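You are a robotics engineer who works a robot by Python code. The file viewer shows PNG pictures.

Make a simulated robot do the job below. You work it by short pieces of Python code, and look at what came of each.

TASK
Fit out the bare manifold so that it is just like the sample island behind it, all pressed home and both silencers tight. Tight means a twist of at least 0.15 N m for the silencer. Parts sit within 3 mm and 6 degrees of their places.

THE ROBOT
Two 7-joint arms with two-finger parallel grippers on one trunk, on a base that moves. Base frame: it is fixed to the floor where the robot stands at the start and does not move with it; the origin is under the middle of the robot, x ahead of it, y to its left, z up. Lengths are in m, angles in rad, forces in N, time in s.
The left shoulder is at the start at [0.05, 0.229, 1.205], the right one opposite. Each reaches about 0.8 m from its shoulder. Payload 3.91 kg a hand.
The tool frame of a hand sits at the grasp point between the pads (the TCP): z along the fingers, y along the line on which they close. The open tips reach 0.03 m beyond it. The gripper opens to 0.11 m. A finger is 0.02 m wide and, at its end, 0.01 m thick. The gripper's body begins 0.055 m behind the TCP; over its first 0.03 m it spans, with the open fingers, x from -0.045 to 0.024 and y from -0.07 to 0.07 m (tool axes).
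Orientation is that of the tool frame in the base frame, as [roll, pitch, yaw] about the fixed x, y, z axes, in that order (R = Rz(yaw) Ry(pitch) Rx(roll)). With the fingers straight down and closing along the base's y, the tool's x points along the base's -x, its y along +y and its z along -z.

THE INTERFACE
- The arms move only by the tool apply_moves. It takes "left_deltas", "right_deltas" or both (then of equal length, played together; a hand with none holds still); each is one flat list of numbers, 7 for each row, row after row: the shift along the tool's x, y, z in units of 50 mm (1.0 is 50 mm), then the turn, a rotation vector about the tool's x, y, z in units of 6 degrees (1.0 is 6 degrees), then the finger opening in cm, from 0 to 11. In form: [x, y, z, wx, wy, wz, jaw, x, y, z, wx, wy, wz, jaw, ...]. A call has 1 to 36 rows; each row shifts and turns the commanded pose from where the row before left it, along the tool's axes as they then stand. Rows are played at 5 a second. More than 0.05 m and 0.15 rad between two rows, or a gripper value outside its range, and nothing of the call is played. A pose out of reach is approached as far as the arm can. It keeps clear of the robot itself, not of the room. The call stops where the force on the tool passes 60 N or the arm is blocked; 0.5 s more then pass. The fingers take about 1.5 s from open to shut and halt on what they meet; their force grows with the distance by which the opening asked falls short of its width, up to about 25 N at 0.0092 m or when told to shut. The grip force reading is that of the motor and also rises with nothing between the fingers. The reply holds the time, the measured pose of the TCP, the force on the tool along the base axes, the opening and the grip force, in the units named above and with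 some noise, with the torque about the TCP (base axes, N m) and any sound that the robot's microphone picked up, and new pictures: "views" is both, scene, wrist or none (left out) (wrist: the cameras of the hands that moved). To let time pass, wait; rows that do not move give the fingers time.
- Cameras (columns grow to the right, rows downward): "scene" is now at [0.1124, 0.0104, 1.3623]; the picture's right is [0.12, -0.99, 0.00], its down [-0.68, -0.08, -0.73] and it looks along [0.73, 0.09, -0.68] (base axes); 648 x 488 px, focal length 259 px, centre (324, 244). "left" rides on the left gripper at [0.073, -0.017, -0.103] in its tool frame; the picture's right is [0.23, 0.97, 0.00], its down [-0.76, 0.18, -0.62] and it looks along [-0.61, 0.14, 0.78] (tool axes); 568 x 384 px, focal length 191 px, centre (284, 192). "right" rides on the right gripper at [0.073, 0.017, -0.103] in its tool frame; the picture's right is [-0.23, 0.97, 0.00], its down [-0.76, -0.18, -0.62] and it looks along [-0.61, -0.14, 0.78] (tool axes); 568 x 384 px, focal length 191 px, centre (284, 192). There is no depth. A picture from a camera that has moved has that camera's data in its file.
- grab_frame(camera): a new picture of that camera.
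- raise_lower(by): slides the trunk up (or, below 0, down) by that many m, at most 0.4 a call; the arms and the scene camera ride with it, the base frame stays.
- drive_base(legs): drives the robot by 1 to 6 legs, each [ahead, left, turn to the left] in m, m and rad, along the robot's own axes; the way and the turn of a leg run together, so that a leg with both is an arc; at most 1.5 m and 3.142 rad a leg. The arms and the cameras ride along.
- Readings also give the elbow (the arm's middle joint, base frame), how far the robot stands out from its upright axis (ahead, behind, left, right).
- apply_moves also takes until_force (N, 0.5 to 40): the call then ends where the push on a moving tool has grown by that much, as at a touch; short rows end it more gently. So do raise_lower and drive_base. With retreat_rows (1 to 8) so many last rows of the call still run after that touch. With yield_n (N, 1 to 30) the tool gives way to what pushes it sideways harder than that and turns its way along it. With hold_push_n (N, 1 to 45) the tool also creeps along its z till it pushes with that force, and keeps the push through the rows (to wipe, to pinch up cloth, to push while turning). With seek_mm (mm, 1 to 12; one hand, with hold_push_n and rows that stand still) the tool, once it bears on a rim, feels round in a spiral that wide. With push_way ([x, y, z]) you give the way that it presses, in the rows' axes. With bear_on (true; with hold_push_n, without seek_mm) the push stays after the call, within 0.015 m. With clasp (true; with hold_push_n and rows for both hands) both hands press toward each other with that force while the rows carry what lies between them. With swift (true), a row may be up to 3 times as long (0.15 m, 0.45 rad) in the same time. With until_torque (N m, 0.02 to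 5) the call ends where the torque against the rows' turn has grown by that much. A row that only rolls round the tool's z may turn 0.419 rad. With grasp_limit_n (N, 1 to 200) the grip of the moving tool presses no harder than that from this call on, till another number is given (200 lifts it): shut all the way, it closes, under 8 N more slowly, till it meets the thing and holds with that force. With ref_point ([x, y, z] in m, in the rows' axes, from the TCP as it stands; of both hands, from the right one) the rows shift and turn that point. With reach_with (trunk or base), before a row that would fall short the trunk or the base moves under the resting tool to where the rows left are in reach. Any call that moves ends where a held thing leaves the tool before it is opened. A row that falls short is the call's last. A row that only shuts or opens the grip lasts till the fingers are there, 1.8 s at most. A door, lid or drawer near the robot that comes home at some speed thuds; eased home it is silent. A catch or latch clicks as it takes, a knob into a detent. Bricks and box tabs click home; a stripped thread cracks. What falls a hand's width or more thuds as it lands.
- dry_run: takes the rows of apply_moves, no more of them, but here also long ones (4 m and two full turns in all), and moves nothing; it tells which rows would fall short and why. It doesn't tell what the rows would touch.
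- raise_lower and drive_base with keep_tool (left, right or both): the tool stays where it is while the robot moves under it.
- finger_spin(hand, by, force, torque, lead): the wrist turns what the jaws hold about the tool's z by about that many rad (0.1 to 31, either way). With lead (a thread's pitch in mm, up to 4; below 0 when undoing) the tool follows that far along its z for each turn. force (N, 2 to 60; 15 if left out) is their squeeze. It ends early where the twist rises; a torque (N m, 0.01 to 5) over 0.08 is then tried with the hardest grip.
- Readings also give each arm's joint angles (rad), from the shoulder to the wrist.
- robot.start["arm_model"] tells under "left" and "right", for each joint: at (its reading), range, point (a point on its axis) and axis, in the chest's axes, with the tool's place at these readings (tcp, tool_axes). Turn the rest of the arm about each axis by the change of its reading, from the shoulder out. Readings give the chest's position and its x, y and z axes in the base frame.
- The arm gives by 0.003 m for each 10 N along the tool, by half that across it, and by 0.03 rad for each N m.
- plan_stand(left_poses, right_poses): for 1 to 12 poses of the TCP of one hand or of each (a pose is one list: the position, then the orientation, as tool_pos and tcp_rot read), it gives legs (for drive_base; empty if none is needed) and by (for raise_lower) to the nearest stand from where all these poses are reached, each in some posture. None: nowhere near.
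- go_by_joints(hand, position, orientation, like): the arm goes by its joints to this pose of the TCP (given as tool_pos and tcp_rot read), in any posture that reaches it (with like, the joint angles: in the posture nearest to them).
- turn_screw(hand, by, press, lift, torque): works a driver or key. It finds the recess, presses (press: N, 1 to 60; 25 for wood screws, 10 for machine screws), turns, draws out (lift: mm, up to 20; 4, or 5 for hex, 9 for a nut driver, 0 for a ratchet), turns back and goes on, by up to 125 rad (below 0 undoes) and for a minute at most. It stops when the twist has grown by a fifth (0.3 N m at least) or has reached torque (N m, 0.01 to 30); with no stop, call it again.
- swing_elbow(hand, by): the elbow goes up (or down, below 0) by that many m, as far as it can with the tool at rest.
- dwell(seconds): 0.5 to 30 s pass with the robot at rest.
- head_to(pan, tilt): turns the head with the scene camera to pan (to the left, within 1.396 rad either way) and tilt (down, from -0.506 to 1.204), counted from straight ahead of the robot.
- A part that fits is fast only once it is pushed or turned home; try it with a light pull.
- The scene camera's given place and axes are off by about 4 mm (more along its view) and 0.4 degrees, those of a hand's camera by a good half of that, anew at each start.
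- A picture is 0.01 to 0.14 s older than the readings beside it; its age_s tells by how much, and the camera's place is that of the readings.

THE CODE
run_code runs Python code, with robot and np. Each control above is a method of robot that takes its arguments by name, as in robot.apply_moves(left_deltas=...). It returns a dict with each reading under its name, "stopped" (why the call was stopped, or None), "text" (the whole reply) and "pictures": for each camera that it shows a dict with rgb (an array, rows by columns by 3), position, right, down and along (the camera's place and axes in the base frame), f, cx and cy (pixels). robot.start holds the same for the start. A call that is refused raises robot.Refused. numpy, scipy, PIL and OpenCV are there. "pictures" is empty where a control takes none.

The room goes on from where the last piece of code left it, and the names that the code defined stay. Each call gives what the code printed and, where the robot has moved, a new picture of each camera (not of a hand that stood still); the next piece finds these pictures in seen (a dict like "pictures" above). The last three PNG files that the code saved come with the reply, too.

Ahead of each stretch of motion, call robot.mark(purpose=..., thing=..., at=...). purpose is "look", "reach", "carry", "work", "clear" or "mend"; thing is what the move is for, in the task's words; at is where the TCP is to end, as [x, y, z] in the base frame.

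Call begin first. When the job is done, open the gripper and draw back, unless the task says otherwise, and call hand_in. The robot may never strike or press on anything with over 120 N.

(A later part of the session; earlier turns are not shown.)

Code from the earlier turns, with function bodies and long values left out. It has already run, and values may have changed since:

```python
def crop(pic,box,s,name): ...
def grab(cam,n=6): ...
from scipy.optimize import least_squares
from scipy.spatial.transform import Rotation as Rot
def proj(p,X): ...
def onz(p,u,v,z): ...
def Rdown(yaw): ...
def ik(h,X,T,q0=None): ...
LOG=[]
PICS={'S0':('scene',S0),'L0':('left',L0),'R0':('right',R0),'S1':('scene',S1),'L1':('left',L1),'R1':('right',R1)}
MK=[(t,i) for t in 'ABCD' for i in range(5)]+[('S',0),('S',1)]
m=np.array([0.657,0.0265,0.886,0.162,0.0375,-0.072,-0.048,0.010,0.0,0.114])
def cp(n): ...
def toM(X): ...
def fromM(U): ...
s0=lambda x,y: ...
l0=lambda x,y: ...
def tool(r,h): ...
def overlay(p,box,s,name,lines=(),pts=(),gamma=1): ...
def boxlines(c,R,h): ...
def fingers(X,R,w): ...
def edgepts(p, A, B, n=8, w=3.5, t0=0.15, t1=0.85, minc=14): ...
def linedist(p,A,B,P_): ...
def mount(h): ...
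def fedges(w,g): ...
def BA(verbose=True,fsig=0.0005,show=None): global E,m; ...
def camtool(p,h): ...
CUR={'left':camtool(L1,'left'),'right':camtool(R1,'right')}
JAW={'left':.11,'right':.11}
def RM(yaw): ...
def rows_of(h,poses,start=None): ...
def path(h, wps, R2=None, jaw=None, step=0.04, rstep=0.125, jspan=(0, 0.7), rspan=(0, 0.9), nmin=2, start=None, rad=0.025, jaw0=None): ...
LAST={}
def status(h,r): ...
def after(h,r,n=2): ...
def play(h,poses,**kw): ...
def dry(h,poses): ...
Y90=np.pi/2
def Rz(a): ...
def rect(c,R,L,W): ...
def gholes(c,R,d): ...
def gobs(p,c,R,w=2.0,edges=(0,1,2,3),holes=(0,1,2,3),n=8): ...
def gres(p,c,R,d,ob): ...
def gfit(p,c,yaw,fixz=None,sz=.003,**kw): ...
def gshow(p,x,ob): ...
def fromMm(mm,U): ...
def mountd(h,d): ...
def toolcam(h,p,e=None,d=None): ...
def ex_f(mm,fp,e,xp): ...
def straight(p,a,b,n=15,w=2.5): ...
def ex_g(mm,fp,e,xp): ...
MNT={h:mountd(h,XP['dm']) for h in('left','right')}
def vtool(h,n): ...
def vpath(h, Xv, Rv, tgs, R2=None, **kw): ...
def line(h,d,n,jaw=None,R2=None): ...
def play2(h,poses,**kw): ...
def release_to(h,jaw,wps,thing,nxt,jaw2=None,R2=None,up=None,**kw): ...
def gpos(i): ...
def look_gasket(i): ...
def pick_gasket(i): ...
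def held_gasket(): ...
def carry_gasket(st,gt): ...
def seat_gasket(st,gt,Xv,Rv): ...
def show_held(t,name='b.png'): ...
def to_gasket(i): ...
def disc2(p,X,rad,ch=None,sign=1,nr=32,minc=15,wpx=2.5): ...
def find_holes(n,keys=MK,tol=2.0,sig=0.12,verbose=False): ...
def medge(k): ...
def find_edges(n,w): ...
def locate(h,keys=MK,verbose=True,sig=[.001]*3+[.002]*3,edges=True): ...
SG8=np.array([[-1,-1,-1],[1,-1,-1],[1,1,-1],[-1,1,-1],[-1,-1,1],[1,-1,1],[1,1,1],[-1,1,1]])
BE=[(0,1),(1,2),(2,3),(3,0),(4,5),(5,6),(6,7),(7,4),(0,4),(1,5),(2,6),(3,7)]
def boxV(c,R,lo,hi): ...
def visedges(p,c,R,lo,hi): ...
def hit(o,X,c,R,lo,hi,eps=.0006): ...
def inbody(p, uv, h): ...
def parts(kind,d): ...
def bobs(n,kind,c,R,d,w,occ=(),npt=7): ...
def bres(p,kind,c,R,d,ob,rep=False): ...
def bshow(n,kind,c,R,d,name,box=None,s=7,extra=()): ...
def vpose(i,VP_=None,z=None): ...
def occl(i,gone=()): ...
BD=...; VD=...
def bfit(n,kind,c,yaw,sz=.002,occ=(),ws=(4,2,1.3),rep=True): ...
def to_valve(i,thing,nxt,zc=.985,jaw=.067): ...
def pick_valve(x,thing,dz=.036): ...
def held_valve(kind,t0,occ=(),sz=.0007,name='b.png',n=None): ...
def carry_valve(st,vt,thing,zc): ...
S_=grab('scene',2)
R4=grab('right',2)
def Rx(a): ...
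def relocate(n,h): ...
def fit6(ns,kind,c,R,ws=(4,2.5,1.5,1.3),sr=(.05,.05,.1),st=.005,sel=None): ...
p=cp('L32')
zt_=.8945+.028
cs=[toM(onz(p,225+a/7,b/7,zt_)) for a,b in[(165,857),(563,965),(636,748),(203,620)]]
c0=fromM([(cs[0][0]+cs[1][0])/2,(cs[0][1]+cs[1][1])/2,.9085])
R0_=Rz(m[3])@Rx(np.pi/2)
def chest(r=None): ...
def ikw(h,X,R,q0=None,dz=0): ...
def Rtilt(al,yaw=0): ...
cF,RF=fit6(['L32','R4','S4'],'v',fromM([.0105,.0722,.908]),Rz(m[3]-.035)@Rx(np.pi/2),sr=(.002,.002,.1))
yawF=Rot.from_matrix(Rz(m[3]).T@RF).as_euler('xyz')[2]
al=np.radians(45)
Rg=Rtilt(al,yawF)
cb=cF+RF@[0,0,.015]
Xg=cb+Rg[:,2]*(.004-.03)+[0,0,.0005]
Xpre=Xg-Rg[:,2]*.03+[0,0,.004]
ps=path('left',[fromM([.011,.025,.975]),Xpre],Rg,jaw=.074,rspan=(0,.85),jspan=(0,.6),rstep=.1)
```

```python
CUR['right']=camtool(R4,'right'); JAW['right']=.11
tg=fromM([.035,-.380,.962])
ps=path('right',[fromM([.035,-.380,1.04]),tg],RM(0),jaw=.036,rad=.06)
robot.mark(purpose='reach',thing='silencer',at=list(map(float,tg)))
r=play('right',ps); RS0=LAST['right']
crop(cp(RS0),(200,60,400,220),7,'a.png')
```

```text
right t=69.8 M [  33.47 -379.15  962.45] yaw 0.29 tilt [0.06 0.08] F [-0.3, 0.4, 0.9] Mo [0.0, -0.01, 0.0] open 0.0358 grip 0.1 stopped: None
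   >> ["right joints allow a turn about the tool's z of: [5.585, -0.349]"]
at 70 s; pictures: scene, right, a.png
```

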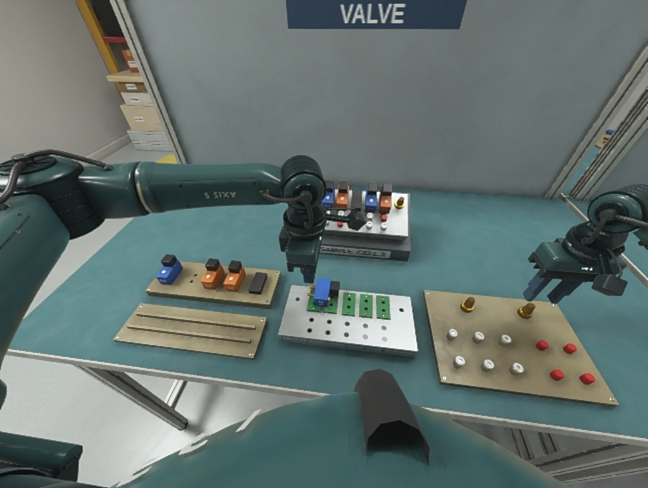

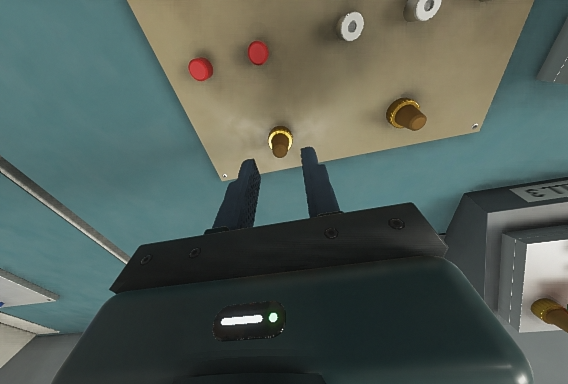

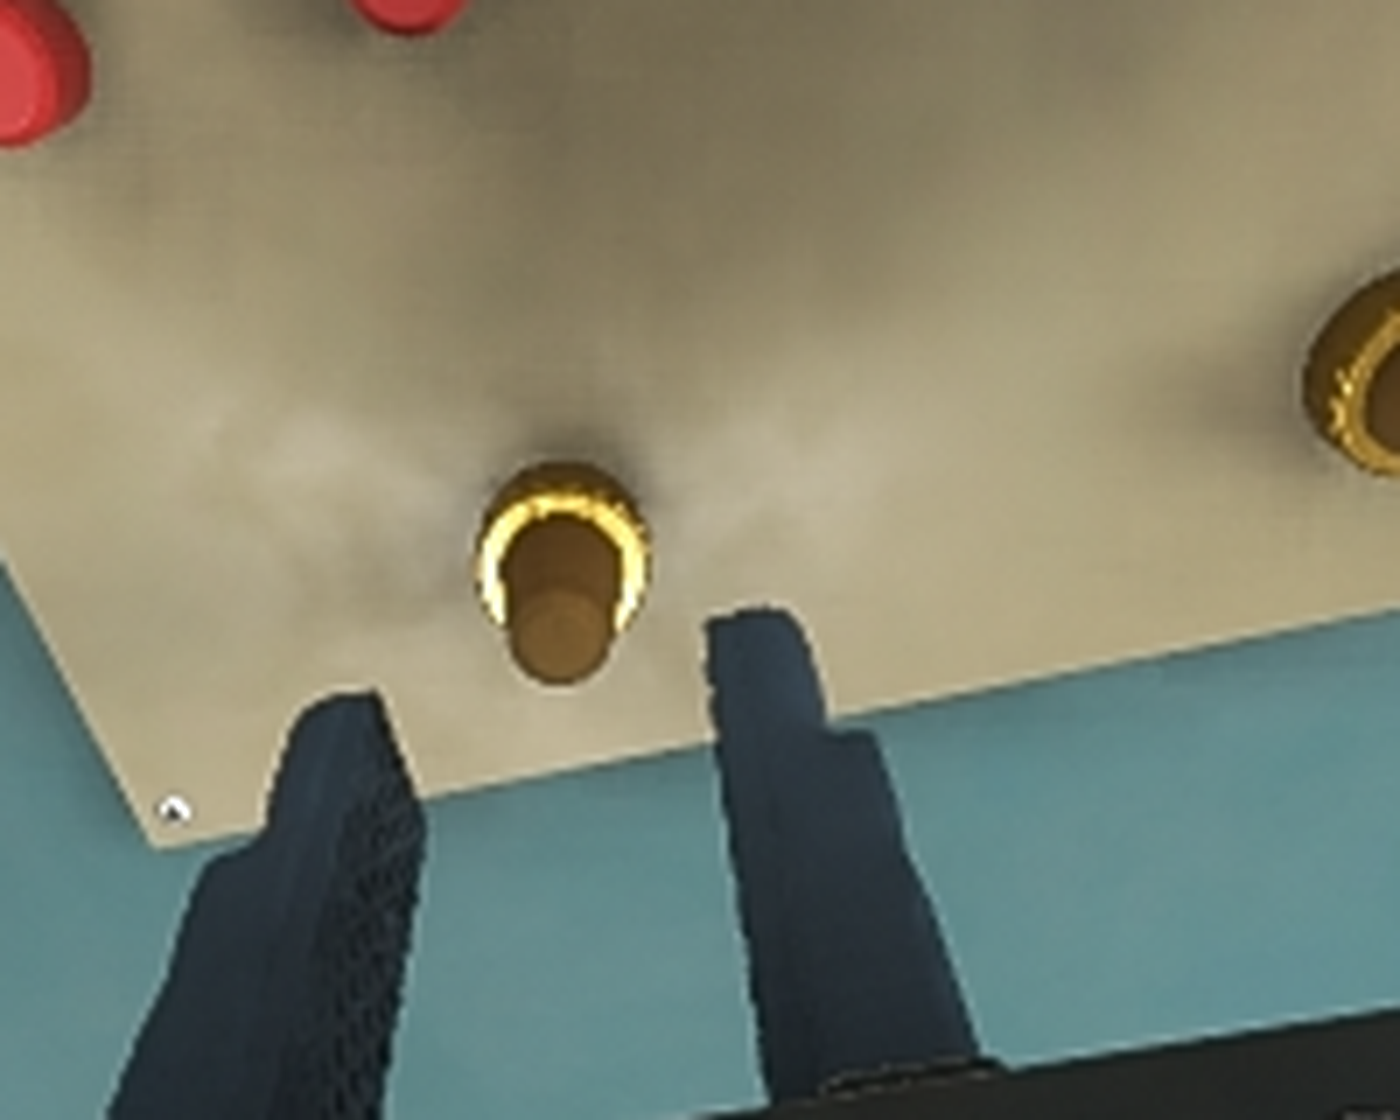

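```python
p=grab('left',2); p['open']=LOG[-1]['left_opening']; PICS['L32b']=('left',p); LAST['left']='L32b'; CUR['left']=camtool(p,'left'); JAW['left']=p['open']; print(p['open'])
Xv,Rv,_=locate('left',[k for k in MK if k[0] not in'CD'])
cF,RF=fit6(['L32b'],'v',cF,RF,sr=(.005,.005,.1),st=.002)
bshow('L32b','v',cF,RF,VD,'a.png')
yawF=Rot.from_matrix(Rz(m[3]).T@RF).as_euler('xyz')[2]; Rg=Rtilt(al,yawF); cb=cF+RF@[0,0,.015]; Xg=cb+Rg[:,2]*(.004-.03)+[0,0,.0005]; Xpre=Xg-Rg[:,2]*.024+[0,0,.003]
ps=vpath('left',Xv,Rv,[fromM([.011,.028,.977]),Xpre],Rg,jaw=.074,rspan=(0,.85),jspan=(0,.5),rstep=.1)
robot.mark(purpose='mend',thing='fallen blue 5/2 valve',at=list(map(float,Xpre)))
r=play('left',ps); print('aim',np.round(toM(Xpre)*1000,1))
Xv,Rv,_=locate('left',[k for k in MK if k[0] not in'CD'])
bshow(LAST['left'],'v',cF,RF,VD,'b.png')
```

```text
0.0
 located L32b 6 holes rms 0.07 [('back', 18, 0.05), ('front', 30, -0.17), ('left', 20, -0.03)] M [ -0.59  82.5  991.41] vs kin [-0.2  -0.94 -0.82] rot [-0.6 -0.6  0.6]
M [ 10.48  73.38 907.43] euler xyz [89.61 -0.17 -1.25]
(0,2s -0.30) (0,4s 0.06) (0,5s -0.02) (0,6 0.12) (0,7s -0.32) (0,10s 0.43) (0,11s 0.12) (1,2s 0.39) (1,4s 0.64) (1,5s 0.50) (1,6 1.05) (1,7s 0.99) (1,10s -0.08) (1,11s 0.09) 
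left t=72.6 M [  8.84  24.32 946.38] yaw 86.22 tilt [ 5.43 44.81] F [-0.1, 0.2, -0.6] Mo [-0.02, 0.03, 0.02] open 0.0741 grip 0.0 stopped: None
   >> ["left joints allow a turn about the tool's z of: [2.618, -3.316]"]
aim [  9.4  23.  946.4]
 located L34 8 holes rms 0.11 [('back', 14, 0.0), ('front', 30, 0.14), ('left', 6, -0.1)] M [  9.43  22.84 946.35] vs kin [ 0.59 -1.48 -0.03] rot [-0.9  1.8  0.5]
at 73 s; pictures: scene, left, a.png, b.png
```

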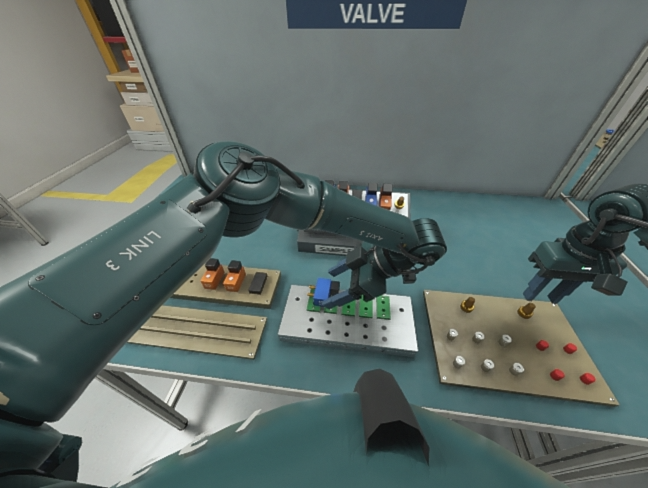

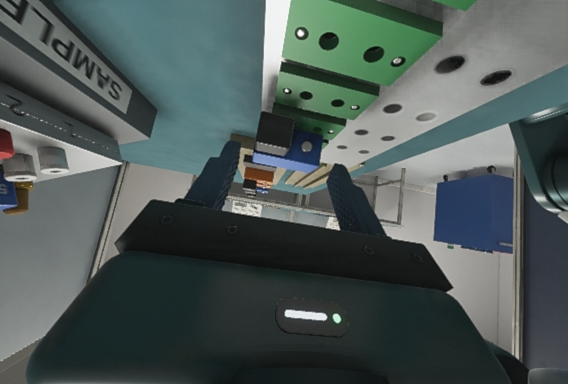

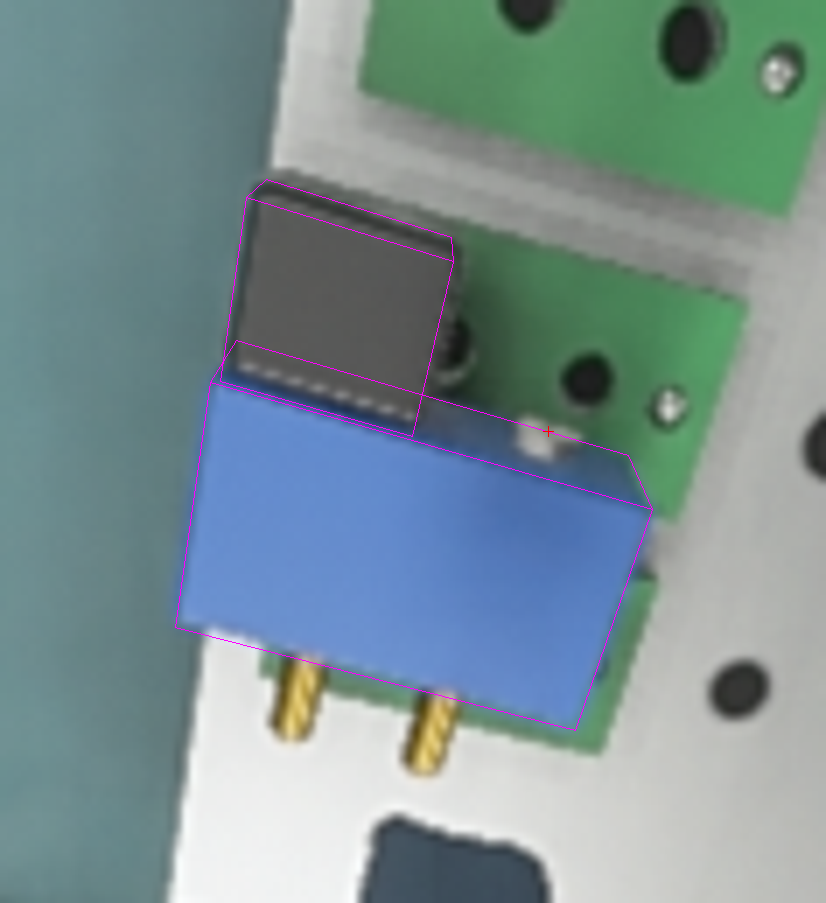

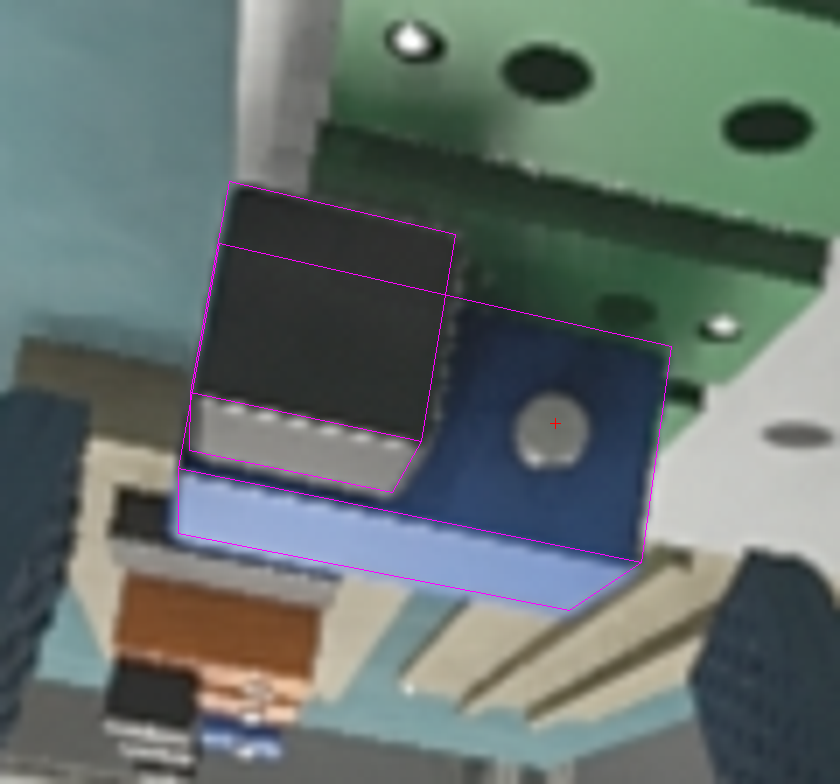

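```python
def redge(p,c,R,lo,hi,k,sil,r):
    V=boxV(c,R,np.array(lo)+r,np.array(hi)-r); a,b=BE[k]; A,B=V[a],V[b]; t=(B-A)/np.linalg.norm(B-A)
    no=R@np.where(SG8[a]==SG8[b],SG8[a],0)/np.sqrt(2)
    if sil:
        n=np.cross(t,(A+B)/2-p['position']); n/=np.linalg.norm(n); no=n*np.sign(n@no)
    return A+r*no,B+r*no
def parts(kind,d):
    b=[([-d[0]/2,-d[1]/2,0],[d[0]/2,d[1]/2,d[2]])]
    if kind=='v': b.append(([d[3],-d[5],d[2]],[d[4],d[5],d[6]]))
    return b
def radii(kind,d): return [d[9],d[10]] if kind=='v' else [d[3]]
def bobs(n,kind,c,R,d,w,occ=(),npt=7):
    p=cp(n); h=PICS[n][0]; out=[]; ps_=parts(kind,d); allb=[(c,R,*b) for b in ps_]+list(occ); rr=radii(kind,d)
    if h!='scene':
        X,T_=vtool(h,n); op=PICS[n][1].get('open',.11)
        allb+=[(X,T_,[-.012,op/2-.0015,-.06],[.012,op/2+.016,.032]),(X,T_,[-.012,-op/2-.016,-.06],[.012,-op/2+.0015,.032])]
    for j,(lo,hi) in enumerate(ps_):
        V=boxV(c,R,lo,hi)
        for k,sil in visedges(p,c,R,lo,hi):
            A0,B0=V[BE[k][0]],V[BE[k][1]]; A,B=redge(p,c,R,lo,hi,k,sil,rr[j]); pts=[]
            if min((A-p['position'])@p['along'],(B-p['position'])@p['along'])<.015: continue
            for f in np.linspace(.12,.88,npt):
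                X=A0+(B0-A0)*f
                if any(hit(p['position'],X,*b) for b in allb) or (h!='scene' and inbody(p,proj(p,X),h)): continue
                pts+=list(edgepts(p,A,B,n=1,w=w,t0=f,t1=f))
            if pts: out.append((j,k,sil,np.array(pts)))
    bt=None
    if kind=='v':
        X=c+R@[d[7],0,d[8]]; vw=(p['position']-X)/np.linalg.norm(p['position']-X)
        if (X-p['position'])@p['along']>.02 and vw@R[:,2]>.35 and not any(hit(p['position'],X,*b) for b in allb):
            q=dict(p); q['position']=R.T@(p['position']-c)
            for k in('right','down','along'): q[k]=R.T@p[k]
            o=disc2(q,[d[7],0,d[8]],.004,sign=-1,wpx=w,minc=25)
            if o: bt=o[0]
    return out,bt
def bres(p,kind,c,R,d,ob,rep=False):
    ps_=parts(kind,d); rr=radii(kind,d); r=[]
    for j,k,sil,P_ in ob[0]:
        e=linedist(p,*redge(p,c,R,*ps_[j],k,sil,rr[j]),P_); r.append(e/((.4 if sil else 1.2)*(1.5 if j else 1)))
        if rep: print('(%d,%d%s %.2f)'%(j,k,'s' if sil else '',np.median(e)),end=' ')
    if ob[1] is not None:
        e=proj(p,c+R@[d[7],0,d[8]])-ob[1]; r.append(e/.2)
        if rep: print('btn',np.round(e,2),end='')
    if rep: print()
    r=np.concatenate(r) if r else np.zeros(1); return r/(1+(r/1.5)**2)**.4
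VD=np.array([.056,.028,.030,.002,.027,.012,.049,-.014,.032,.001,.0015]); BD=np.array([.056,.028,.0135,.001])
print([(k,np.round(toM(camtool(v[1],'left')[0])*1000)) for k,v in list(PICS.items())[-12:] if k[0]=='L'])
# each view of a valve has its own free place; the side views of the fallen one share theirs
items=[(['L2'],*vpose(1)),(['L10'],*vpose(1)),(['L15'],*vpose(2)),(['L20'],*vpose(3)),(['L25'],*vpose(4)),(['L30'],*vpose(3)),(['L30'],*vpose(2)),(['L32b','L34','S4'],cF,RF)]
items[5]=(['L30'],fromM([.036,.3819,.8795]),Rz(m[3])); items[6]=(['L30'],fromM([.036,.327,.8795]),Rz(m[3]))
xs=np.zeros((len(items),6))
for w in(2.5,1.6,1.3):
    po=lambda i,xs:(items[i][1]+xs[i,:3],Rot.from_rotvec(xs[i,3:]).as_matrix()@items[i][2])
    VO=[(cp(n_),i,bobs(n_,'v',*po(i,xs),VD,w)) for i,it in enumerate(items) for n_ in it[0]]
    def f(x):
        d=x[:11]; xs=x[11:].reshape(-1,6)
        return np.concatenate([bres(p,'v',*po(i,xs),d,ob) for p,i,ob in VO]+[(xs/[.001,.001,.001,.002,.002,.006]).ravel(),[(d[0]-.056)/.0002,(d[9]-.001)/.0005,(d[10]-.0015)/.0005]])
    s=least_squares(f,np.r_[VD,xs.ravel()],x_scale=.001,max_nfev=12); VD=s.x[:11]; xs=s.x[11:].reshape(-1,6)
print(np.round(VD*1000,2)); print(np.round(xs*1000,2))
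for p,i,ob in VO: print(i,end=' '); bres(p,'v',*po(i,xs),VD,ob,True)
cF,RF=po(7,xs); print(np.round(toM(cF)*1000,2),np.round(Rot.from_matrix(Rz(m[3]).T@RF).as_euler('xyz',degrees=True),2))
bshow('L32b','v',cF,RF,VD,'a.png'); bshow('L34','v',cF,RF,VD,'b.png')
```

```text
[('L26', array([-85., 436., 910.])), ('L27', array([  0., -74., 934.])), ('L28', array([  1., -74., 920.])), ('L29', array([  1., -72., 919.])), ('L30', array([ 34., 380., 925.])), ('L31', array([ 35., 381., 915.])), ('L32', array([  0.,  84., 992.])), ('L32b', array([ -0.,  83., 992.])), ('L34', array([  9.,  24., 946.]))]
[ 55.5   27.65  29.6    2.24  27.03  11.84  49.53 -13.95  32.26   1.12   2.23]
[[ -0.01  -0.03  -0.33   0.05   0.34   0.29]
 [ -0.1   -0.2   -0.18   0.41   0.2   -2.7 ]
 [ -0.09  -0.07  -0.33   0.79   0.23  -1.77]
 [  0.04   0.18  -0.42   0.35  -0.13  -6.77]
 [  0.09   0.11  -0.48   0.74  -0.16  -5.04]
 [ -0.14  -0.13  -0.12  -0.65  -0.19   0.3 ]
 [ -0.19  -0.25  -0.44  -0.68  -0.95  -3.3 ]
 [  0.22  -0.26   0.71   0.03   1.03 -11.56]]
0 (0,0s 0.08) (0,3s -0.06) (0,4 0.35) (0,5s -0.98) (0,7 0.28) (0,9s -0.06) (0,11s -0.11) (1,0s 0.01) (1,3s -0.10) (1,4 0.37) (1,5s 0.08) (1,6s -0.09) (1,7 0.79) (1,9s -0.13) (1,11s 0.40) btn [ 0.1  -0.15]
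1 (0,0s -0.02) (0,3s 0.01) (0,4 0.19) (0,6s 0.19) (0,7 0.29) (0,8 0.47) (0,9s -0.00) (0,11s -0.21) (1,0s -0.03) (1,3s -0.06) (1,4 0.20) (1,5s -0.04) (1,6s -0.06) (1,7 0.68) (1,9s 0.02) (1,11s 0.10) btn [0.04 0.01]
2 (0,0s -0.07) (0,3s 0.03) (0,4 0.06) (0,6s 0.20) (0,7 0.25) (0,9s -0.05) (0,11s 0.29) (1,0s 0.08) (1,3s -0.12) (1,4 0.27) (1,5s -0.03) (1,6s 0.01) (1,7 0.72) (1,9s 0.04) (1,11s 0.10) btn [0.03 0.06]
3 (0,0s 0.02) (0,3s -0.04) (0,4 0.20) (0,6s 0.33) (0,7 0.17) (0,9s -0.03) (0,11s 0.31) (1,0s 0.03) (1,3s 0.03) (1,4 0.38) (1,5s 0.02) (1,6s -0.04) (1,7 0.91) (1,9s 0.07) (1,11s 0.00) btn [-0.03 -0.1 ]
4 (0,0s -0.10) (0,3s -0.01) (0,4 0.31) (0,6s 0.05) (0,7 0.33) (0,9s -0.08) (0,11s 0.16) (1,0s 0.00) (1,3s 0.00) (1,4 0.15) (1,5s 0.11) (1,6s -0.00) (1,7 1.10) (1,9s 0.09) (1,11s 0.05) btn [-0.09 -0.12]
5 (0,0s 0.22) (0,4 -0.17) (0,5s -0.03) (0,6s 0.03) (0,7s 0.03) (0,8s 0.13) (0,9s -0.13) (1,0s -0.05) (1,4 -1.04) (1,5s 0.30) (1,6s 0.10) (1,7s 0.26) (1,8s 0.14) (1,9s -0.22) btn [-0.07  0.15]
6 (0,0s 0.05) (0,4 -0.59) (0,5s -0.05) (0,6s 0.03) (0,7s 0.01) (0,8s 0.41) (0,9s 0.13) (1,0s 0.17) (1,4 -1.05) (1,5s -0.17) (1,6s 0.16) (1,7s -0.16) (1,8s -0.04) (1,9s -0.22) btn [-0.02  0.03]
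7 (0,2s -0.17) (0,4s -0.05) (0,5s 0.06) (0,6 -0.15) (0,7s 0.00) (0,10s 0.64) (0,11s -0.08) (1,2s 1.18) (1,4s 0.71) (1,5s -0.17) (1,6 1.93) (1,7s 0.33) (1,10s -0.19) (1,11s -0.04) 
7 (0,2s 0.15) (0,4s -0.23) (0,5s -0.03) (0,6 0.03) (0,7s -0.24) (0,10s -0.29) (0,11s -0.02) (1,2s -0.29) (1,4s -0.37) (1,5s -0.19) (1,6 -0.33) (1,7s 1.41) (1,11s -0.25) btn [ 0.25 -0.44]
7 (0,2s 0.07) (0,3s 0.16) (0,4s 0.78) (0,5s -0.26) (0,6 -0.44) (0,7 -0.03) (0,8s -0.03) (0,10s -0.28) (0,11 0.07) (1,2s 0.10) (1,3s 0.15) (1,4s -0.27) (1,5s 0.10) (1,6 -0.80) (1,7 -0.30) (1,8s 0.01) (1,10s 0.05) (1,11 0.17) 
[ 10.66  73.08 908.15] [89.62 -0.11 -1.91]
at 73 s; pictures: a.png, b.png
```

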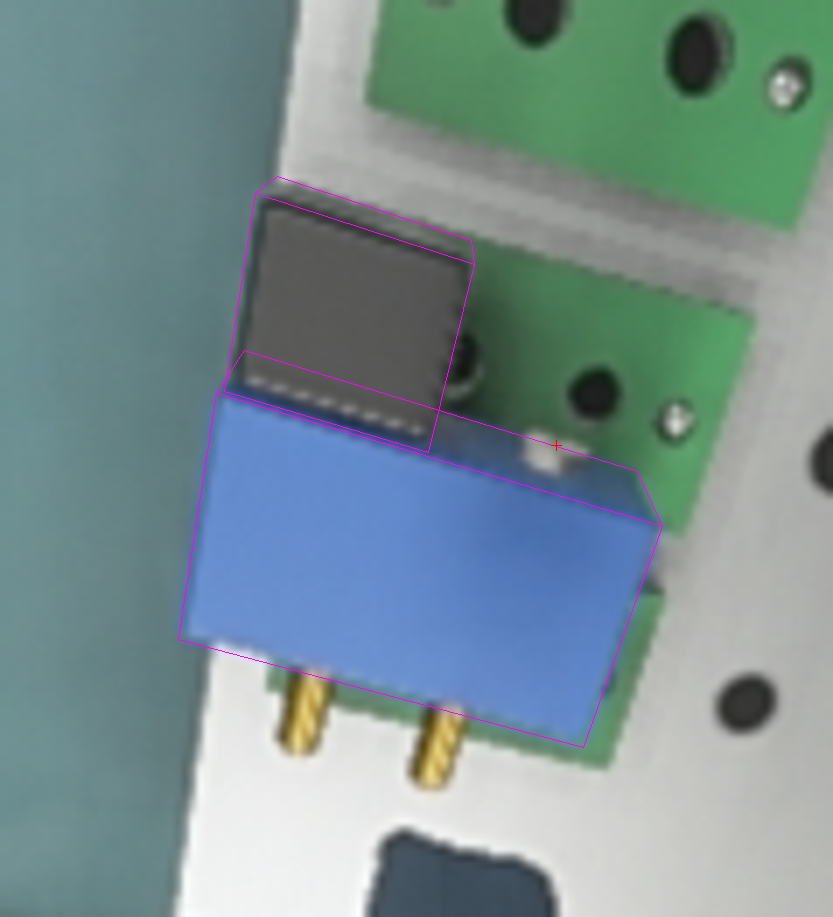

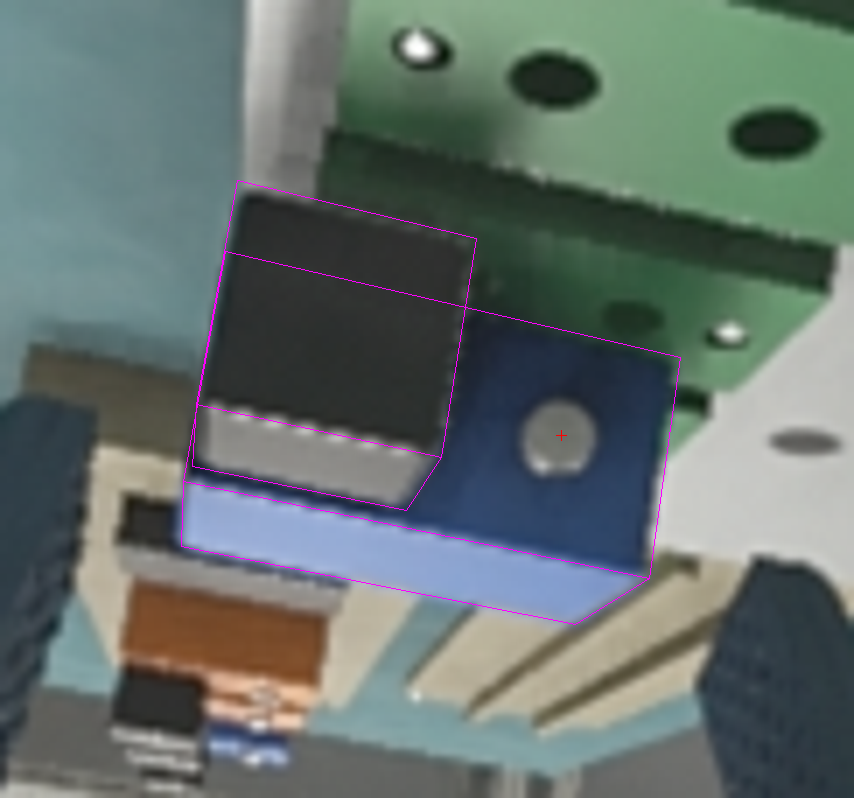

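```python
yawF=Rot.from_matrix(Rz(m[3]).T@RF).as_euler('xyz')[2]; Rg=Rtilt(al,yawF); cb=cF+RF@[0,0,.015]; Xg=cb+Rg[:,2]*(.005-.03)+[0,0,.0007]
ps=vpath('left',Xv,Rv,[Xg],Rg,step=.009,jaw=.066); ps.append((ps[-1][0],ps[-1][1],0.0))
robot.mark(purpose='mend',thing='fallen blue 5/2 valve',at=list(map(float,Xg)))
r=play('left',ps); print('aim',np.round(toM(Xg)*1000,1))
Xv,Rv,_=locate('left',[k for k in MK if k[0] not in'CD'])
Sx=grab('scene',2); PICS['S5']=('scene',Sx)
c2,R2=fit6([LAST['left']],'v',cF,RF,sr=(.01,.005,.02),st=.001,ws=(2.5,1.5,1.3))
bshow(LAST['left'],'v',c2,R2,VD,'b.png')
VT=(Rv.T@(c2-Xv),Rv.T@R2); print(VT[0]*1000,Rot.from_matrix(VT[1]).as_euler('xyz',degrees=True)); print('if unmoved',Rv.T@(cF-Xv)*1000)
```

```text
left t=74.7 M [  9.33  43.21 926.27] yaw 85.99 tilt [ 4.75 45.05] F [-0.2, 0.0, 0.0] Mo [0.01, 0.02, -0.04] open 0.0555 grip 24.7 stopped: None
   >> ["left joints allow a turn about the tool's z of: [2.618, -3.316]"]
aim [  9.6  40.4 926.6]
 located L35 7 holes rms 0.06 [('back', 10, -0.08), ('front', 30, 0.08)] M [ 10.27  41.15 925.94] vs kin [ 0.94 -2.06 -0.33] rot [-2.   1.4  3.3]
M [ 11.65  73.37 908.63] euler xyz [90.22 -0.1  -3.04]
(0,2s 0.14) (0,4s 0.49) (0,5s 0.25) (0,6 -0.19) (0,7s -0.07) (0,11s 0.19) (1,2s -0.23) (1,4s -0.10) (1,5s 0.18) (1,6 0.04) (1,7s 1.23) (1,10s 0.29) (1,11s -0.03) btn [ 0.14 -0.08]
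[-10.4803  -0.3226  35.0639] [-134.9138    0.8877  -89.2598]
if unmoved [-9.9121  0.6566 35.1805]
at 75 s; pictures: scene, left, b.png
```

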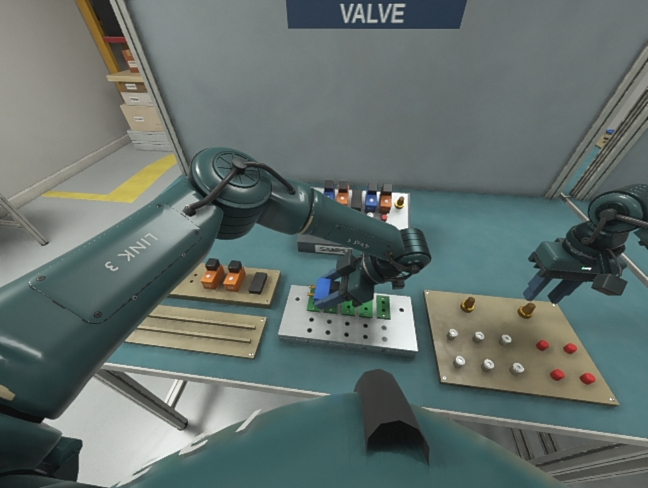

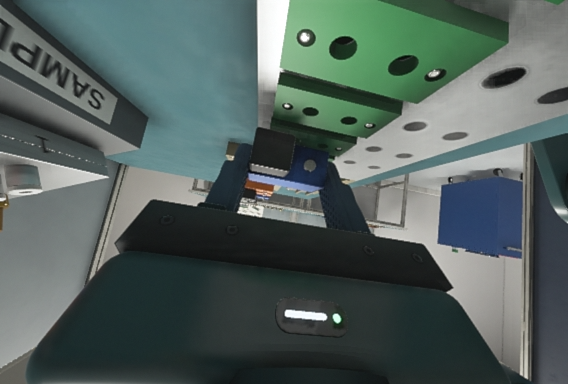

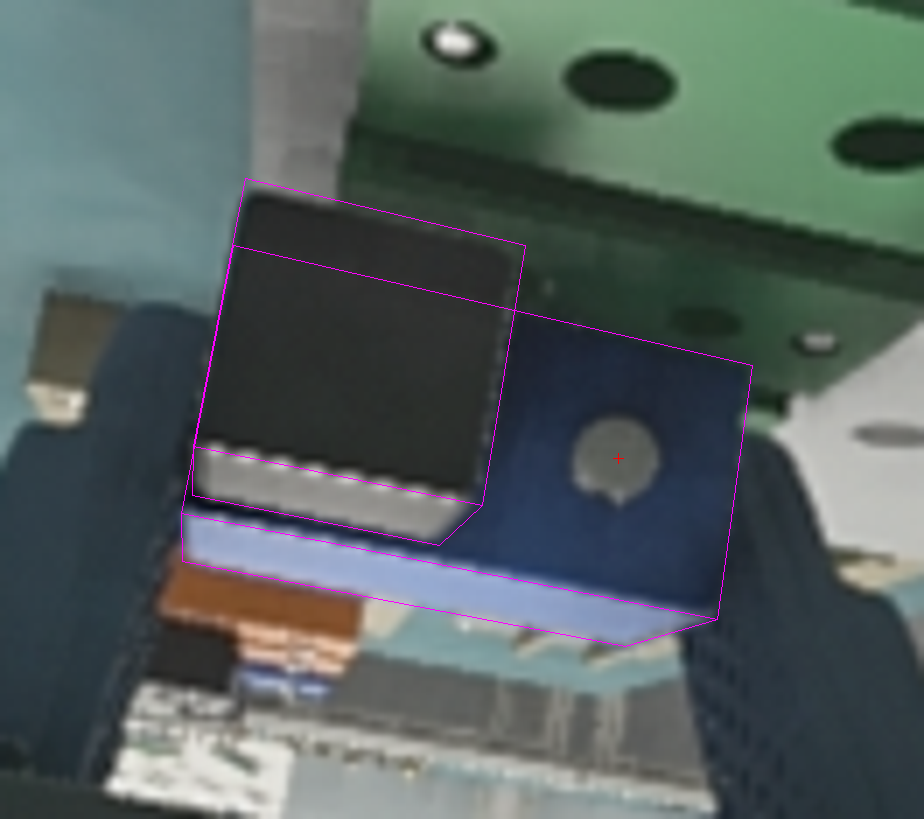

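```python
xv=np.array([0,-1.,0]); yv=Rv.T@[0,0,1.]; yv-=xv*(xv@yv); yv/=np.linalg.norm(yv); VT=(np.array([-.0101,0,.0352]),np.stack([xv,yv,np.cross(xv,yv)],1)); print(VT[1])
def refpath(h,ref,wps,R2,Xv=None,Rv=None,**kw):
    # path of a point that rides with the tool
    X,R=CUR[h]; Xv=X if Xv is None else Xv; Rv=R if Rv is None else Rv; P0=X+R@ref; off=P0-(Xv+Rv@ref)
    ps=path(h,[np.array(w)+off for w in wps],R@Rv.T@R2,start=(P0,R),**kw); return [(P_-R_@ref,R_,j) for P_,R_,j in ps]
ref=VT[0]+VT[1]@[0,0,.015]; Rp=Rz(m[3])@VT[1].T; st=3; vs=(2-st)*m[4]
b0=toM(Xv+Rv@ref); tgb=fromM([0,vs,.8945+.026+.015])
ps=refpath('left',ref,[fromM([b0[0],b0[1],.962]),fromM([0,vs,.962]),tgb],Rp,Xv,Rv,rspan=(.15,.9),rstep=.11,rad=.025)
for X_,R_,j in ps:
    c_=X_+R_@VT[0]; Rb=R_@VT[1]; low=min((c_+Rb@[0,y,z])[2] for y,z in[(.014,0),(-.014,0),(.014,.03),(-.014,.03),(.012,.05),(-.012,.05),(0,-.018)])
    print(np.round(toM(X_+R_@ref)*1000),round(low*1000),end=' | ')
print(); dry('left',ps)
```

```text
[[ 0.     -0.7089  0.7053]
 [-1.      0.      0.    ]
 [ 0.     -0.7053 -0.7089]]
[ 10.  60. 911.] 897 | [ 10.  60. 915.] 901 | [ 10.  60. 920.] 906 | [ 10.  60. 926.] 912 | [ 10.  60. 933.] 917 | [ 10.  60. 940.] 924 | [ 10.  59. 948.] 930 | [  9.  55. 955.] 937 | [  9.  48. 960.] 941 | [  8.  39. 962.] 942 | [  6.  30. 962.] 942 | [  5.  20. 962.] 939 | [  4.  11. 962.] 937 | [  3.   2. 962.] 935 | [  2.  -7. 962.] 933 | [  1. -15. 962.] 931 | [  0. -23. 961.] 929 | [ -0. -30. 958.] 926 | [ -1. -34. 953.] 920 | [ -1. -35. 947.] 914 | [ -1. -35. 942.] 909 | [ -1. -35. 939.] 906 | [ -1. -35. 936.] 903 | 
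every row is in reach
at 75 s; pictures: scene
```

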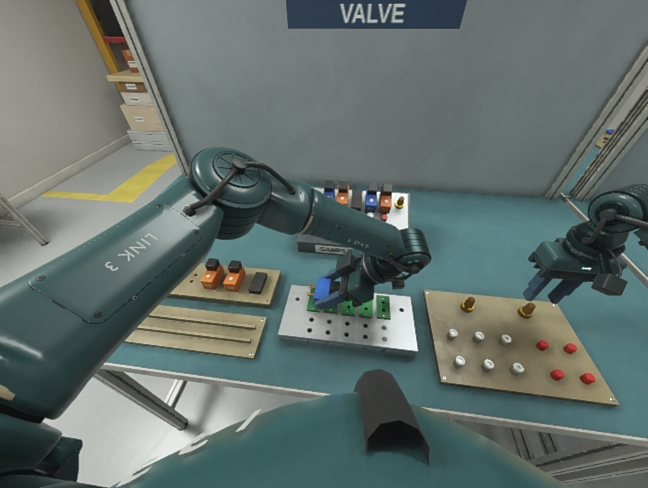

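```python
robot.mark(purpose='mend',thing='fallen blue 5/2 valve',at=list(map(float,ps[-1][0])))
r=play('left',ps); print('aim',np.round(toM(tgb-Rp@ref)*1000,1))
NOCD=[k for k in MK if k[0] not in'CD']
Xv,Rv,_=locate('left',NOCD)
n=LAST['left']; c_,R_=Xv+Rv@VT[0],Rv@VT[1]; print('valve',np.round(toM(c_)*1000,2),np.round(Rot.from_matrix(Rz(m[3]).T@R_).as_euler('xyz',degrees=True),2))
Sx=grab('scene',2); PICS['S6']=('scene',Sx)
bshow(n,'v',c_,R_,VD,'a.png'); bshow('S6','v',c_,R_,VD,'b.png',s=12)
c2,R2=fit6([n],'v',c_,R_,sr=(.01,.005,.01),st=.001,ws=(2.5,1.5,1.3))
```

```text
left t=79.7 M [ -1.39 -18.05 952.83] yaw 87.27 tilt [ -6.55 -44.46] F [-0.7, 0.9, -0.4] Mo [0.04, 0.0, -0.01] open 0.0555 grip 24.8 stopped: None
   >> ["left joints allow a turn about the tool's z of: [2.269, -5.061]"]
aim [ -0.  -19.3 952.6]
 located L36 4 holes rms 0.13 [('back', 9, 0.11), ('front', 11, -0.19), ('right', 30, -0.0)] M [ -0.5  -18.25 952.18] vs kin [ 0.89 -0.2  -0.64] rot [ 0.2 -1.2  1. ]
valve [ -0.22 -35.91 920.1 ] [ 0.02 -0.42  0.16]
M [ -0.21 -35.6  920.8 ] euler xyz [ 0.06 -0.79  0.18]
(0,2s -0.11) (0,4s -0.04) (0,5s 0.48) (0,6 0.16) (0,7s -0.19) (0,11s 0.11) (1,2s 0.14) (1,4s 0.36) (1,5s -0.06) (1,6 0.21) (1,7s 0.07) (1,10s 0.07) (1,11s 1.02) btn [0.17 0.01]
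at 80 s; pictures: scene, left, a.png, b.png
```

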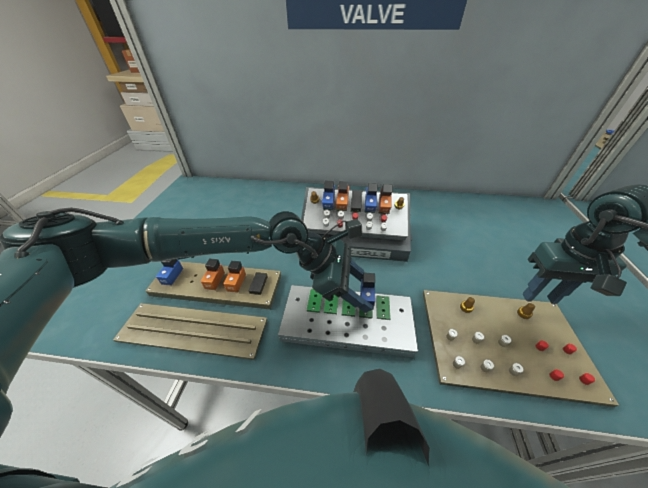

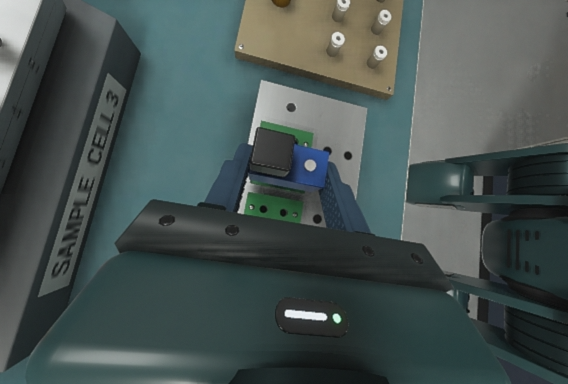

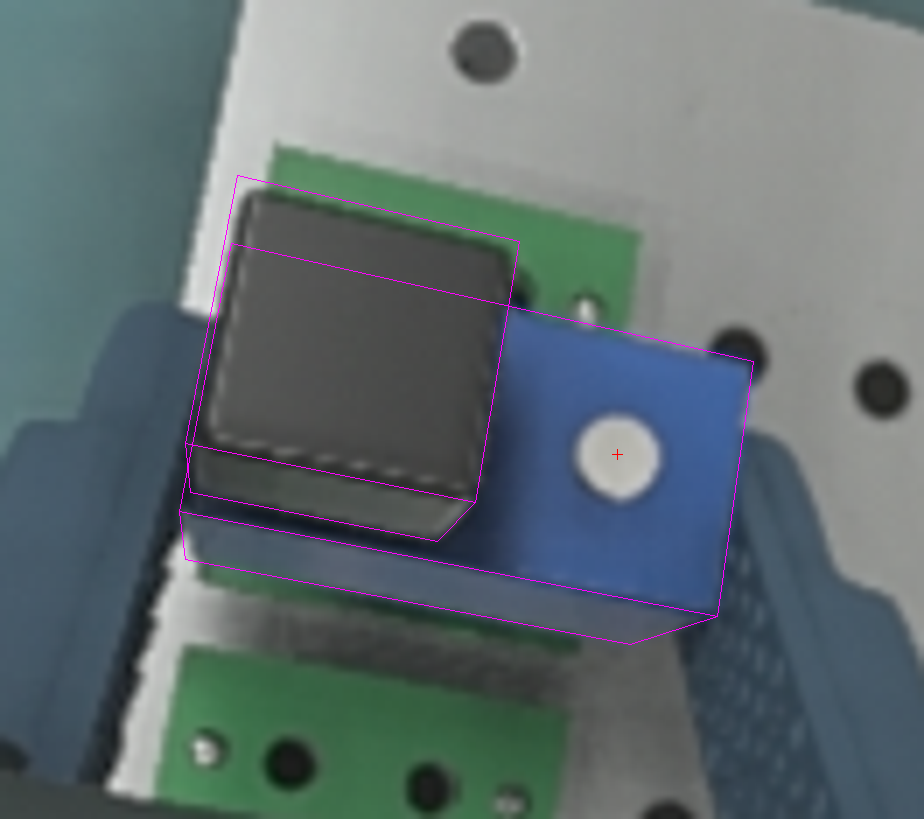

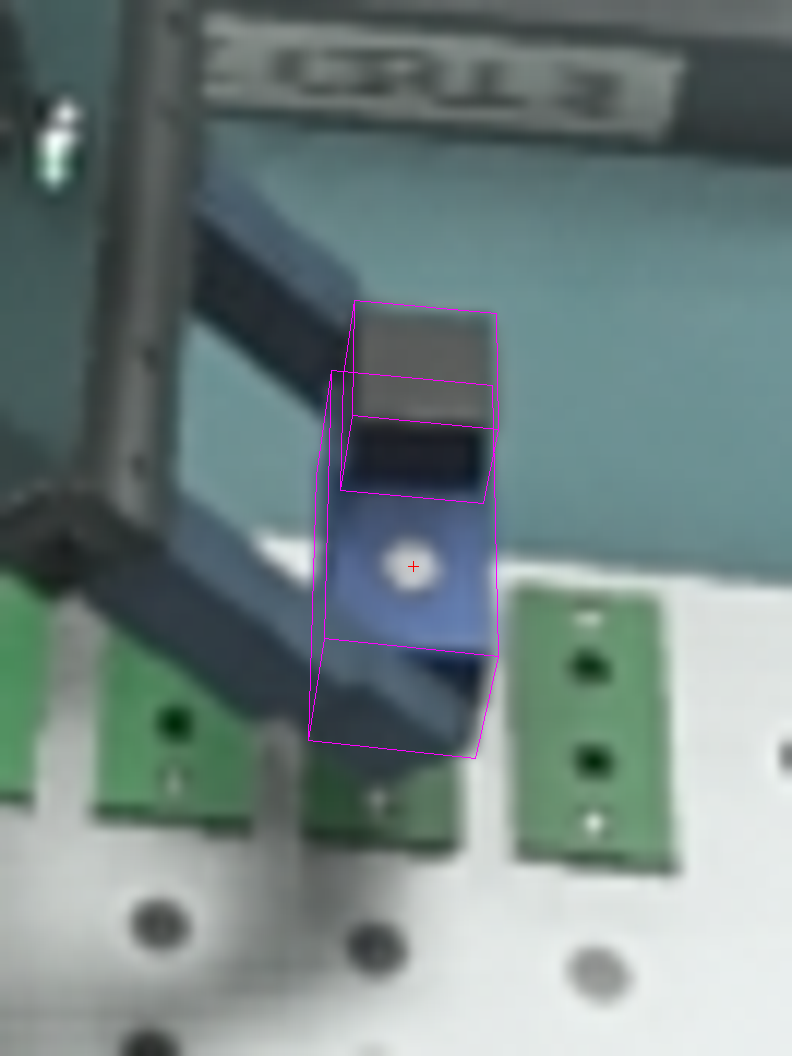

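```python
cv=(c_+c2)/2
def down_rows(ps,d,step=.002,hold=1):
    X,R,j=ps[-1]; n=int(np.ceil(d/step-1e-6)); return ps+[(X-[0,0,d*k/n],R,j) for k in range(1,n+1)]+[(X-[0,0,d],R,j)]*hold
tg=Xv+fromM([-.0002,vs-.0001,.9145])-cv
ps=down_rows(vpath('left',Xv,Rv,[tg],None,step=.004),.0215)
robot.mark(purpose='work',thing='blue 5/2 valve',at=list(map(float,ps[-1][0])))
VTo=Rv.T@(cv-Xv)
r=play('left',ps,until_force=7)
Xv,Rv,_=locate('left',NOCD); n=LAST['left']; c_,R_=Xv+Rv@VTo,Rv@VT[1]; print('valve',np.round(toM(c_)*1000,2),np.round(Rot.from_matrix(Rz(m[3]).T@R_).as_euler('xyz',degrees=True),2))
bshow(n,'v',c_,R_,VD,'a.png')
```

```text
left t=82.9 M [  0.42 -18.69 931.85] yaw 87.14 tilt [ -6.62 -44.59] F [-0.9, 0.7, -0.3] Mo [0.03, -0.02, 0.01] open 0.0555 grip 24.7 stopped: stopped in row 13 (left hand): the force on the tool changed by as much as was asked; the commanded pose now lies on the row's line, as far along as the tool got
   >> ["left joints allow a turn about the tool's z of: [2.269, -5.061]", "stopped in row 13 (left hand): the force on the tool changed by as much as was asked; the commanded pose now lies on the row's line, as far along as the tool got"]
 located L37 4 holes rms 0.11 [('back', 9, 0.13), ('front', 14, -0.17), ('right', 30, -0.03)] M [ -0.13 -19.63 931.8 ] vs kin [-0.55 -0.94 -0.05] rot [-1.8 -0.4  0.3]
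valve [  0.16 -37.27 900.14] [-0.23 -0.48  0.07]
at 83 s; pictures: scene, left, a.png
```

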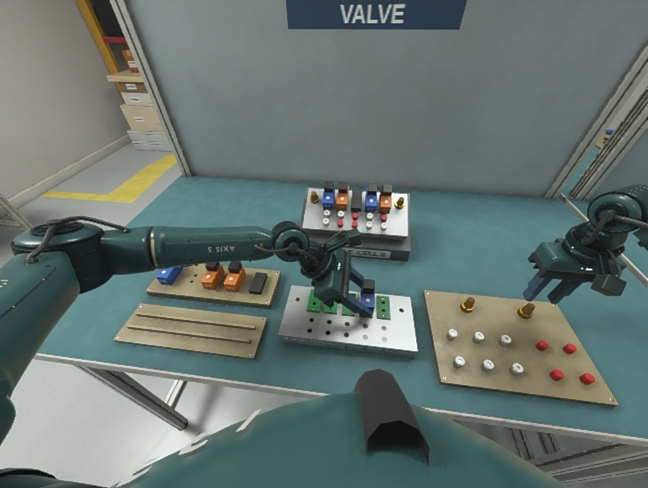

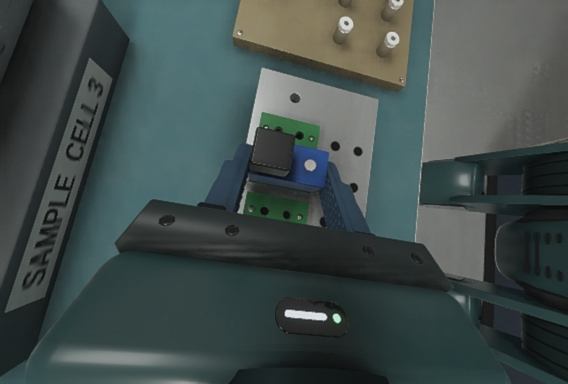

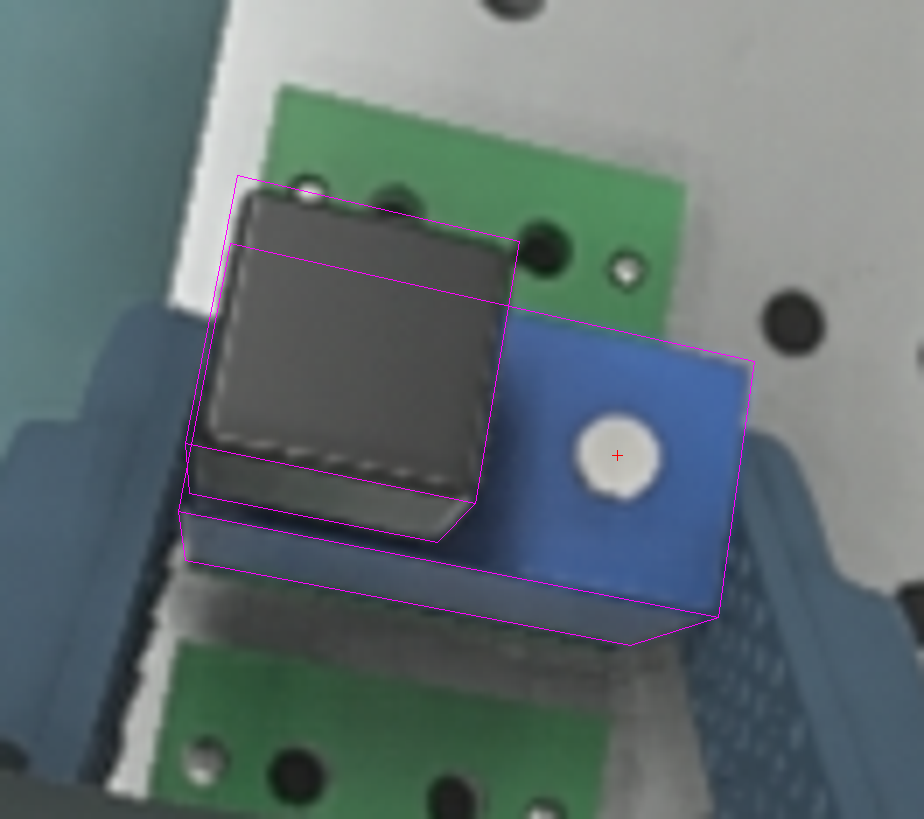

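```python
X,R=CUR['left']; dv=fromM([0,-.0015,0])-fromM([0,0,0])
ps=[(X+dv*min(1,(k+1)/3),R,0.0) for k in range(9)]
robot.mark(purpose='work',thing='blue 5/2 valve',at=list(map(float,X-[0,0,.0056])))
r=play('left',ps,hold_push_n=25,push_way=list(map(float,R.T@[0,0,-1.])))
print([l for l in r['text'].split('\n') if 'mean' in l])
Xv,Rv,_=locate('left',NOCD); n=LAST['left']; c_,R_=Xv+Rv@VTo,Rv@VT[1]; print('valve',np.round(toM(c_)*1000,2),np.round(Rot.from_matrix(Rz(m[3]).T@R_).as_euler('xyz',degrees=True),2))
c2,R2=fit6([n],'v',c_,R_,sr=(.02,.01,.01),st=.002,ws=(2.5,1.5,1.3))
bshow(n,'v',c_,R_,VD,'a.png')
```

```text
left t=84.8 M [  0.63 -19.56 924.87] yaw 86.87 tilt [ -6.68 -45.48] F [-3.0, 7.0, 23.2] Mo [-0.18, 0.31, -0.08] open 0.0555 grip 25.3 stopped: None
   >> ["left joints allow a turn about the tool's z of: [2.269, -5.236]", 'heard: snap']
['left_mean force: [-2.93, 7.64, 21.61]', 'right_mean force: [0.15, 0.1, 0.15]']
 located L38 4 holes rms 0.11 [('back', 9, 0.13), ('front', 16, -0.15), ('right', 30, -0.06)] M [  0.18 -19.91 925.58] vs kin [-0.45 -0.35  0.72] rot [-1.7 -0.3  1.1]
valve [  0.49 -38.03 894.2 ] [-1.11 -0.58 -0.02]
M [  0.73 -37.32 895.43] euler xyz [-0.45 -1.04  0.38]
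(0,2s -0.04) (0,4s -0.19) (0,5s -0.51) (0,6 -0.03) (0,7s -0.04) (0,11s 0.33) (1,2s -0.13) (1,4s 0.15) (1,5s -0.04) (1,6 1.53) (1,7s -0.04) (1,10s -1.56) (1,11s 0.60) btn [0.06 0.14]
at 85 s; pictures: scene, left, a.png
```

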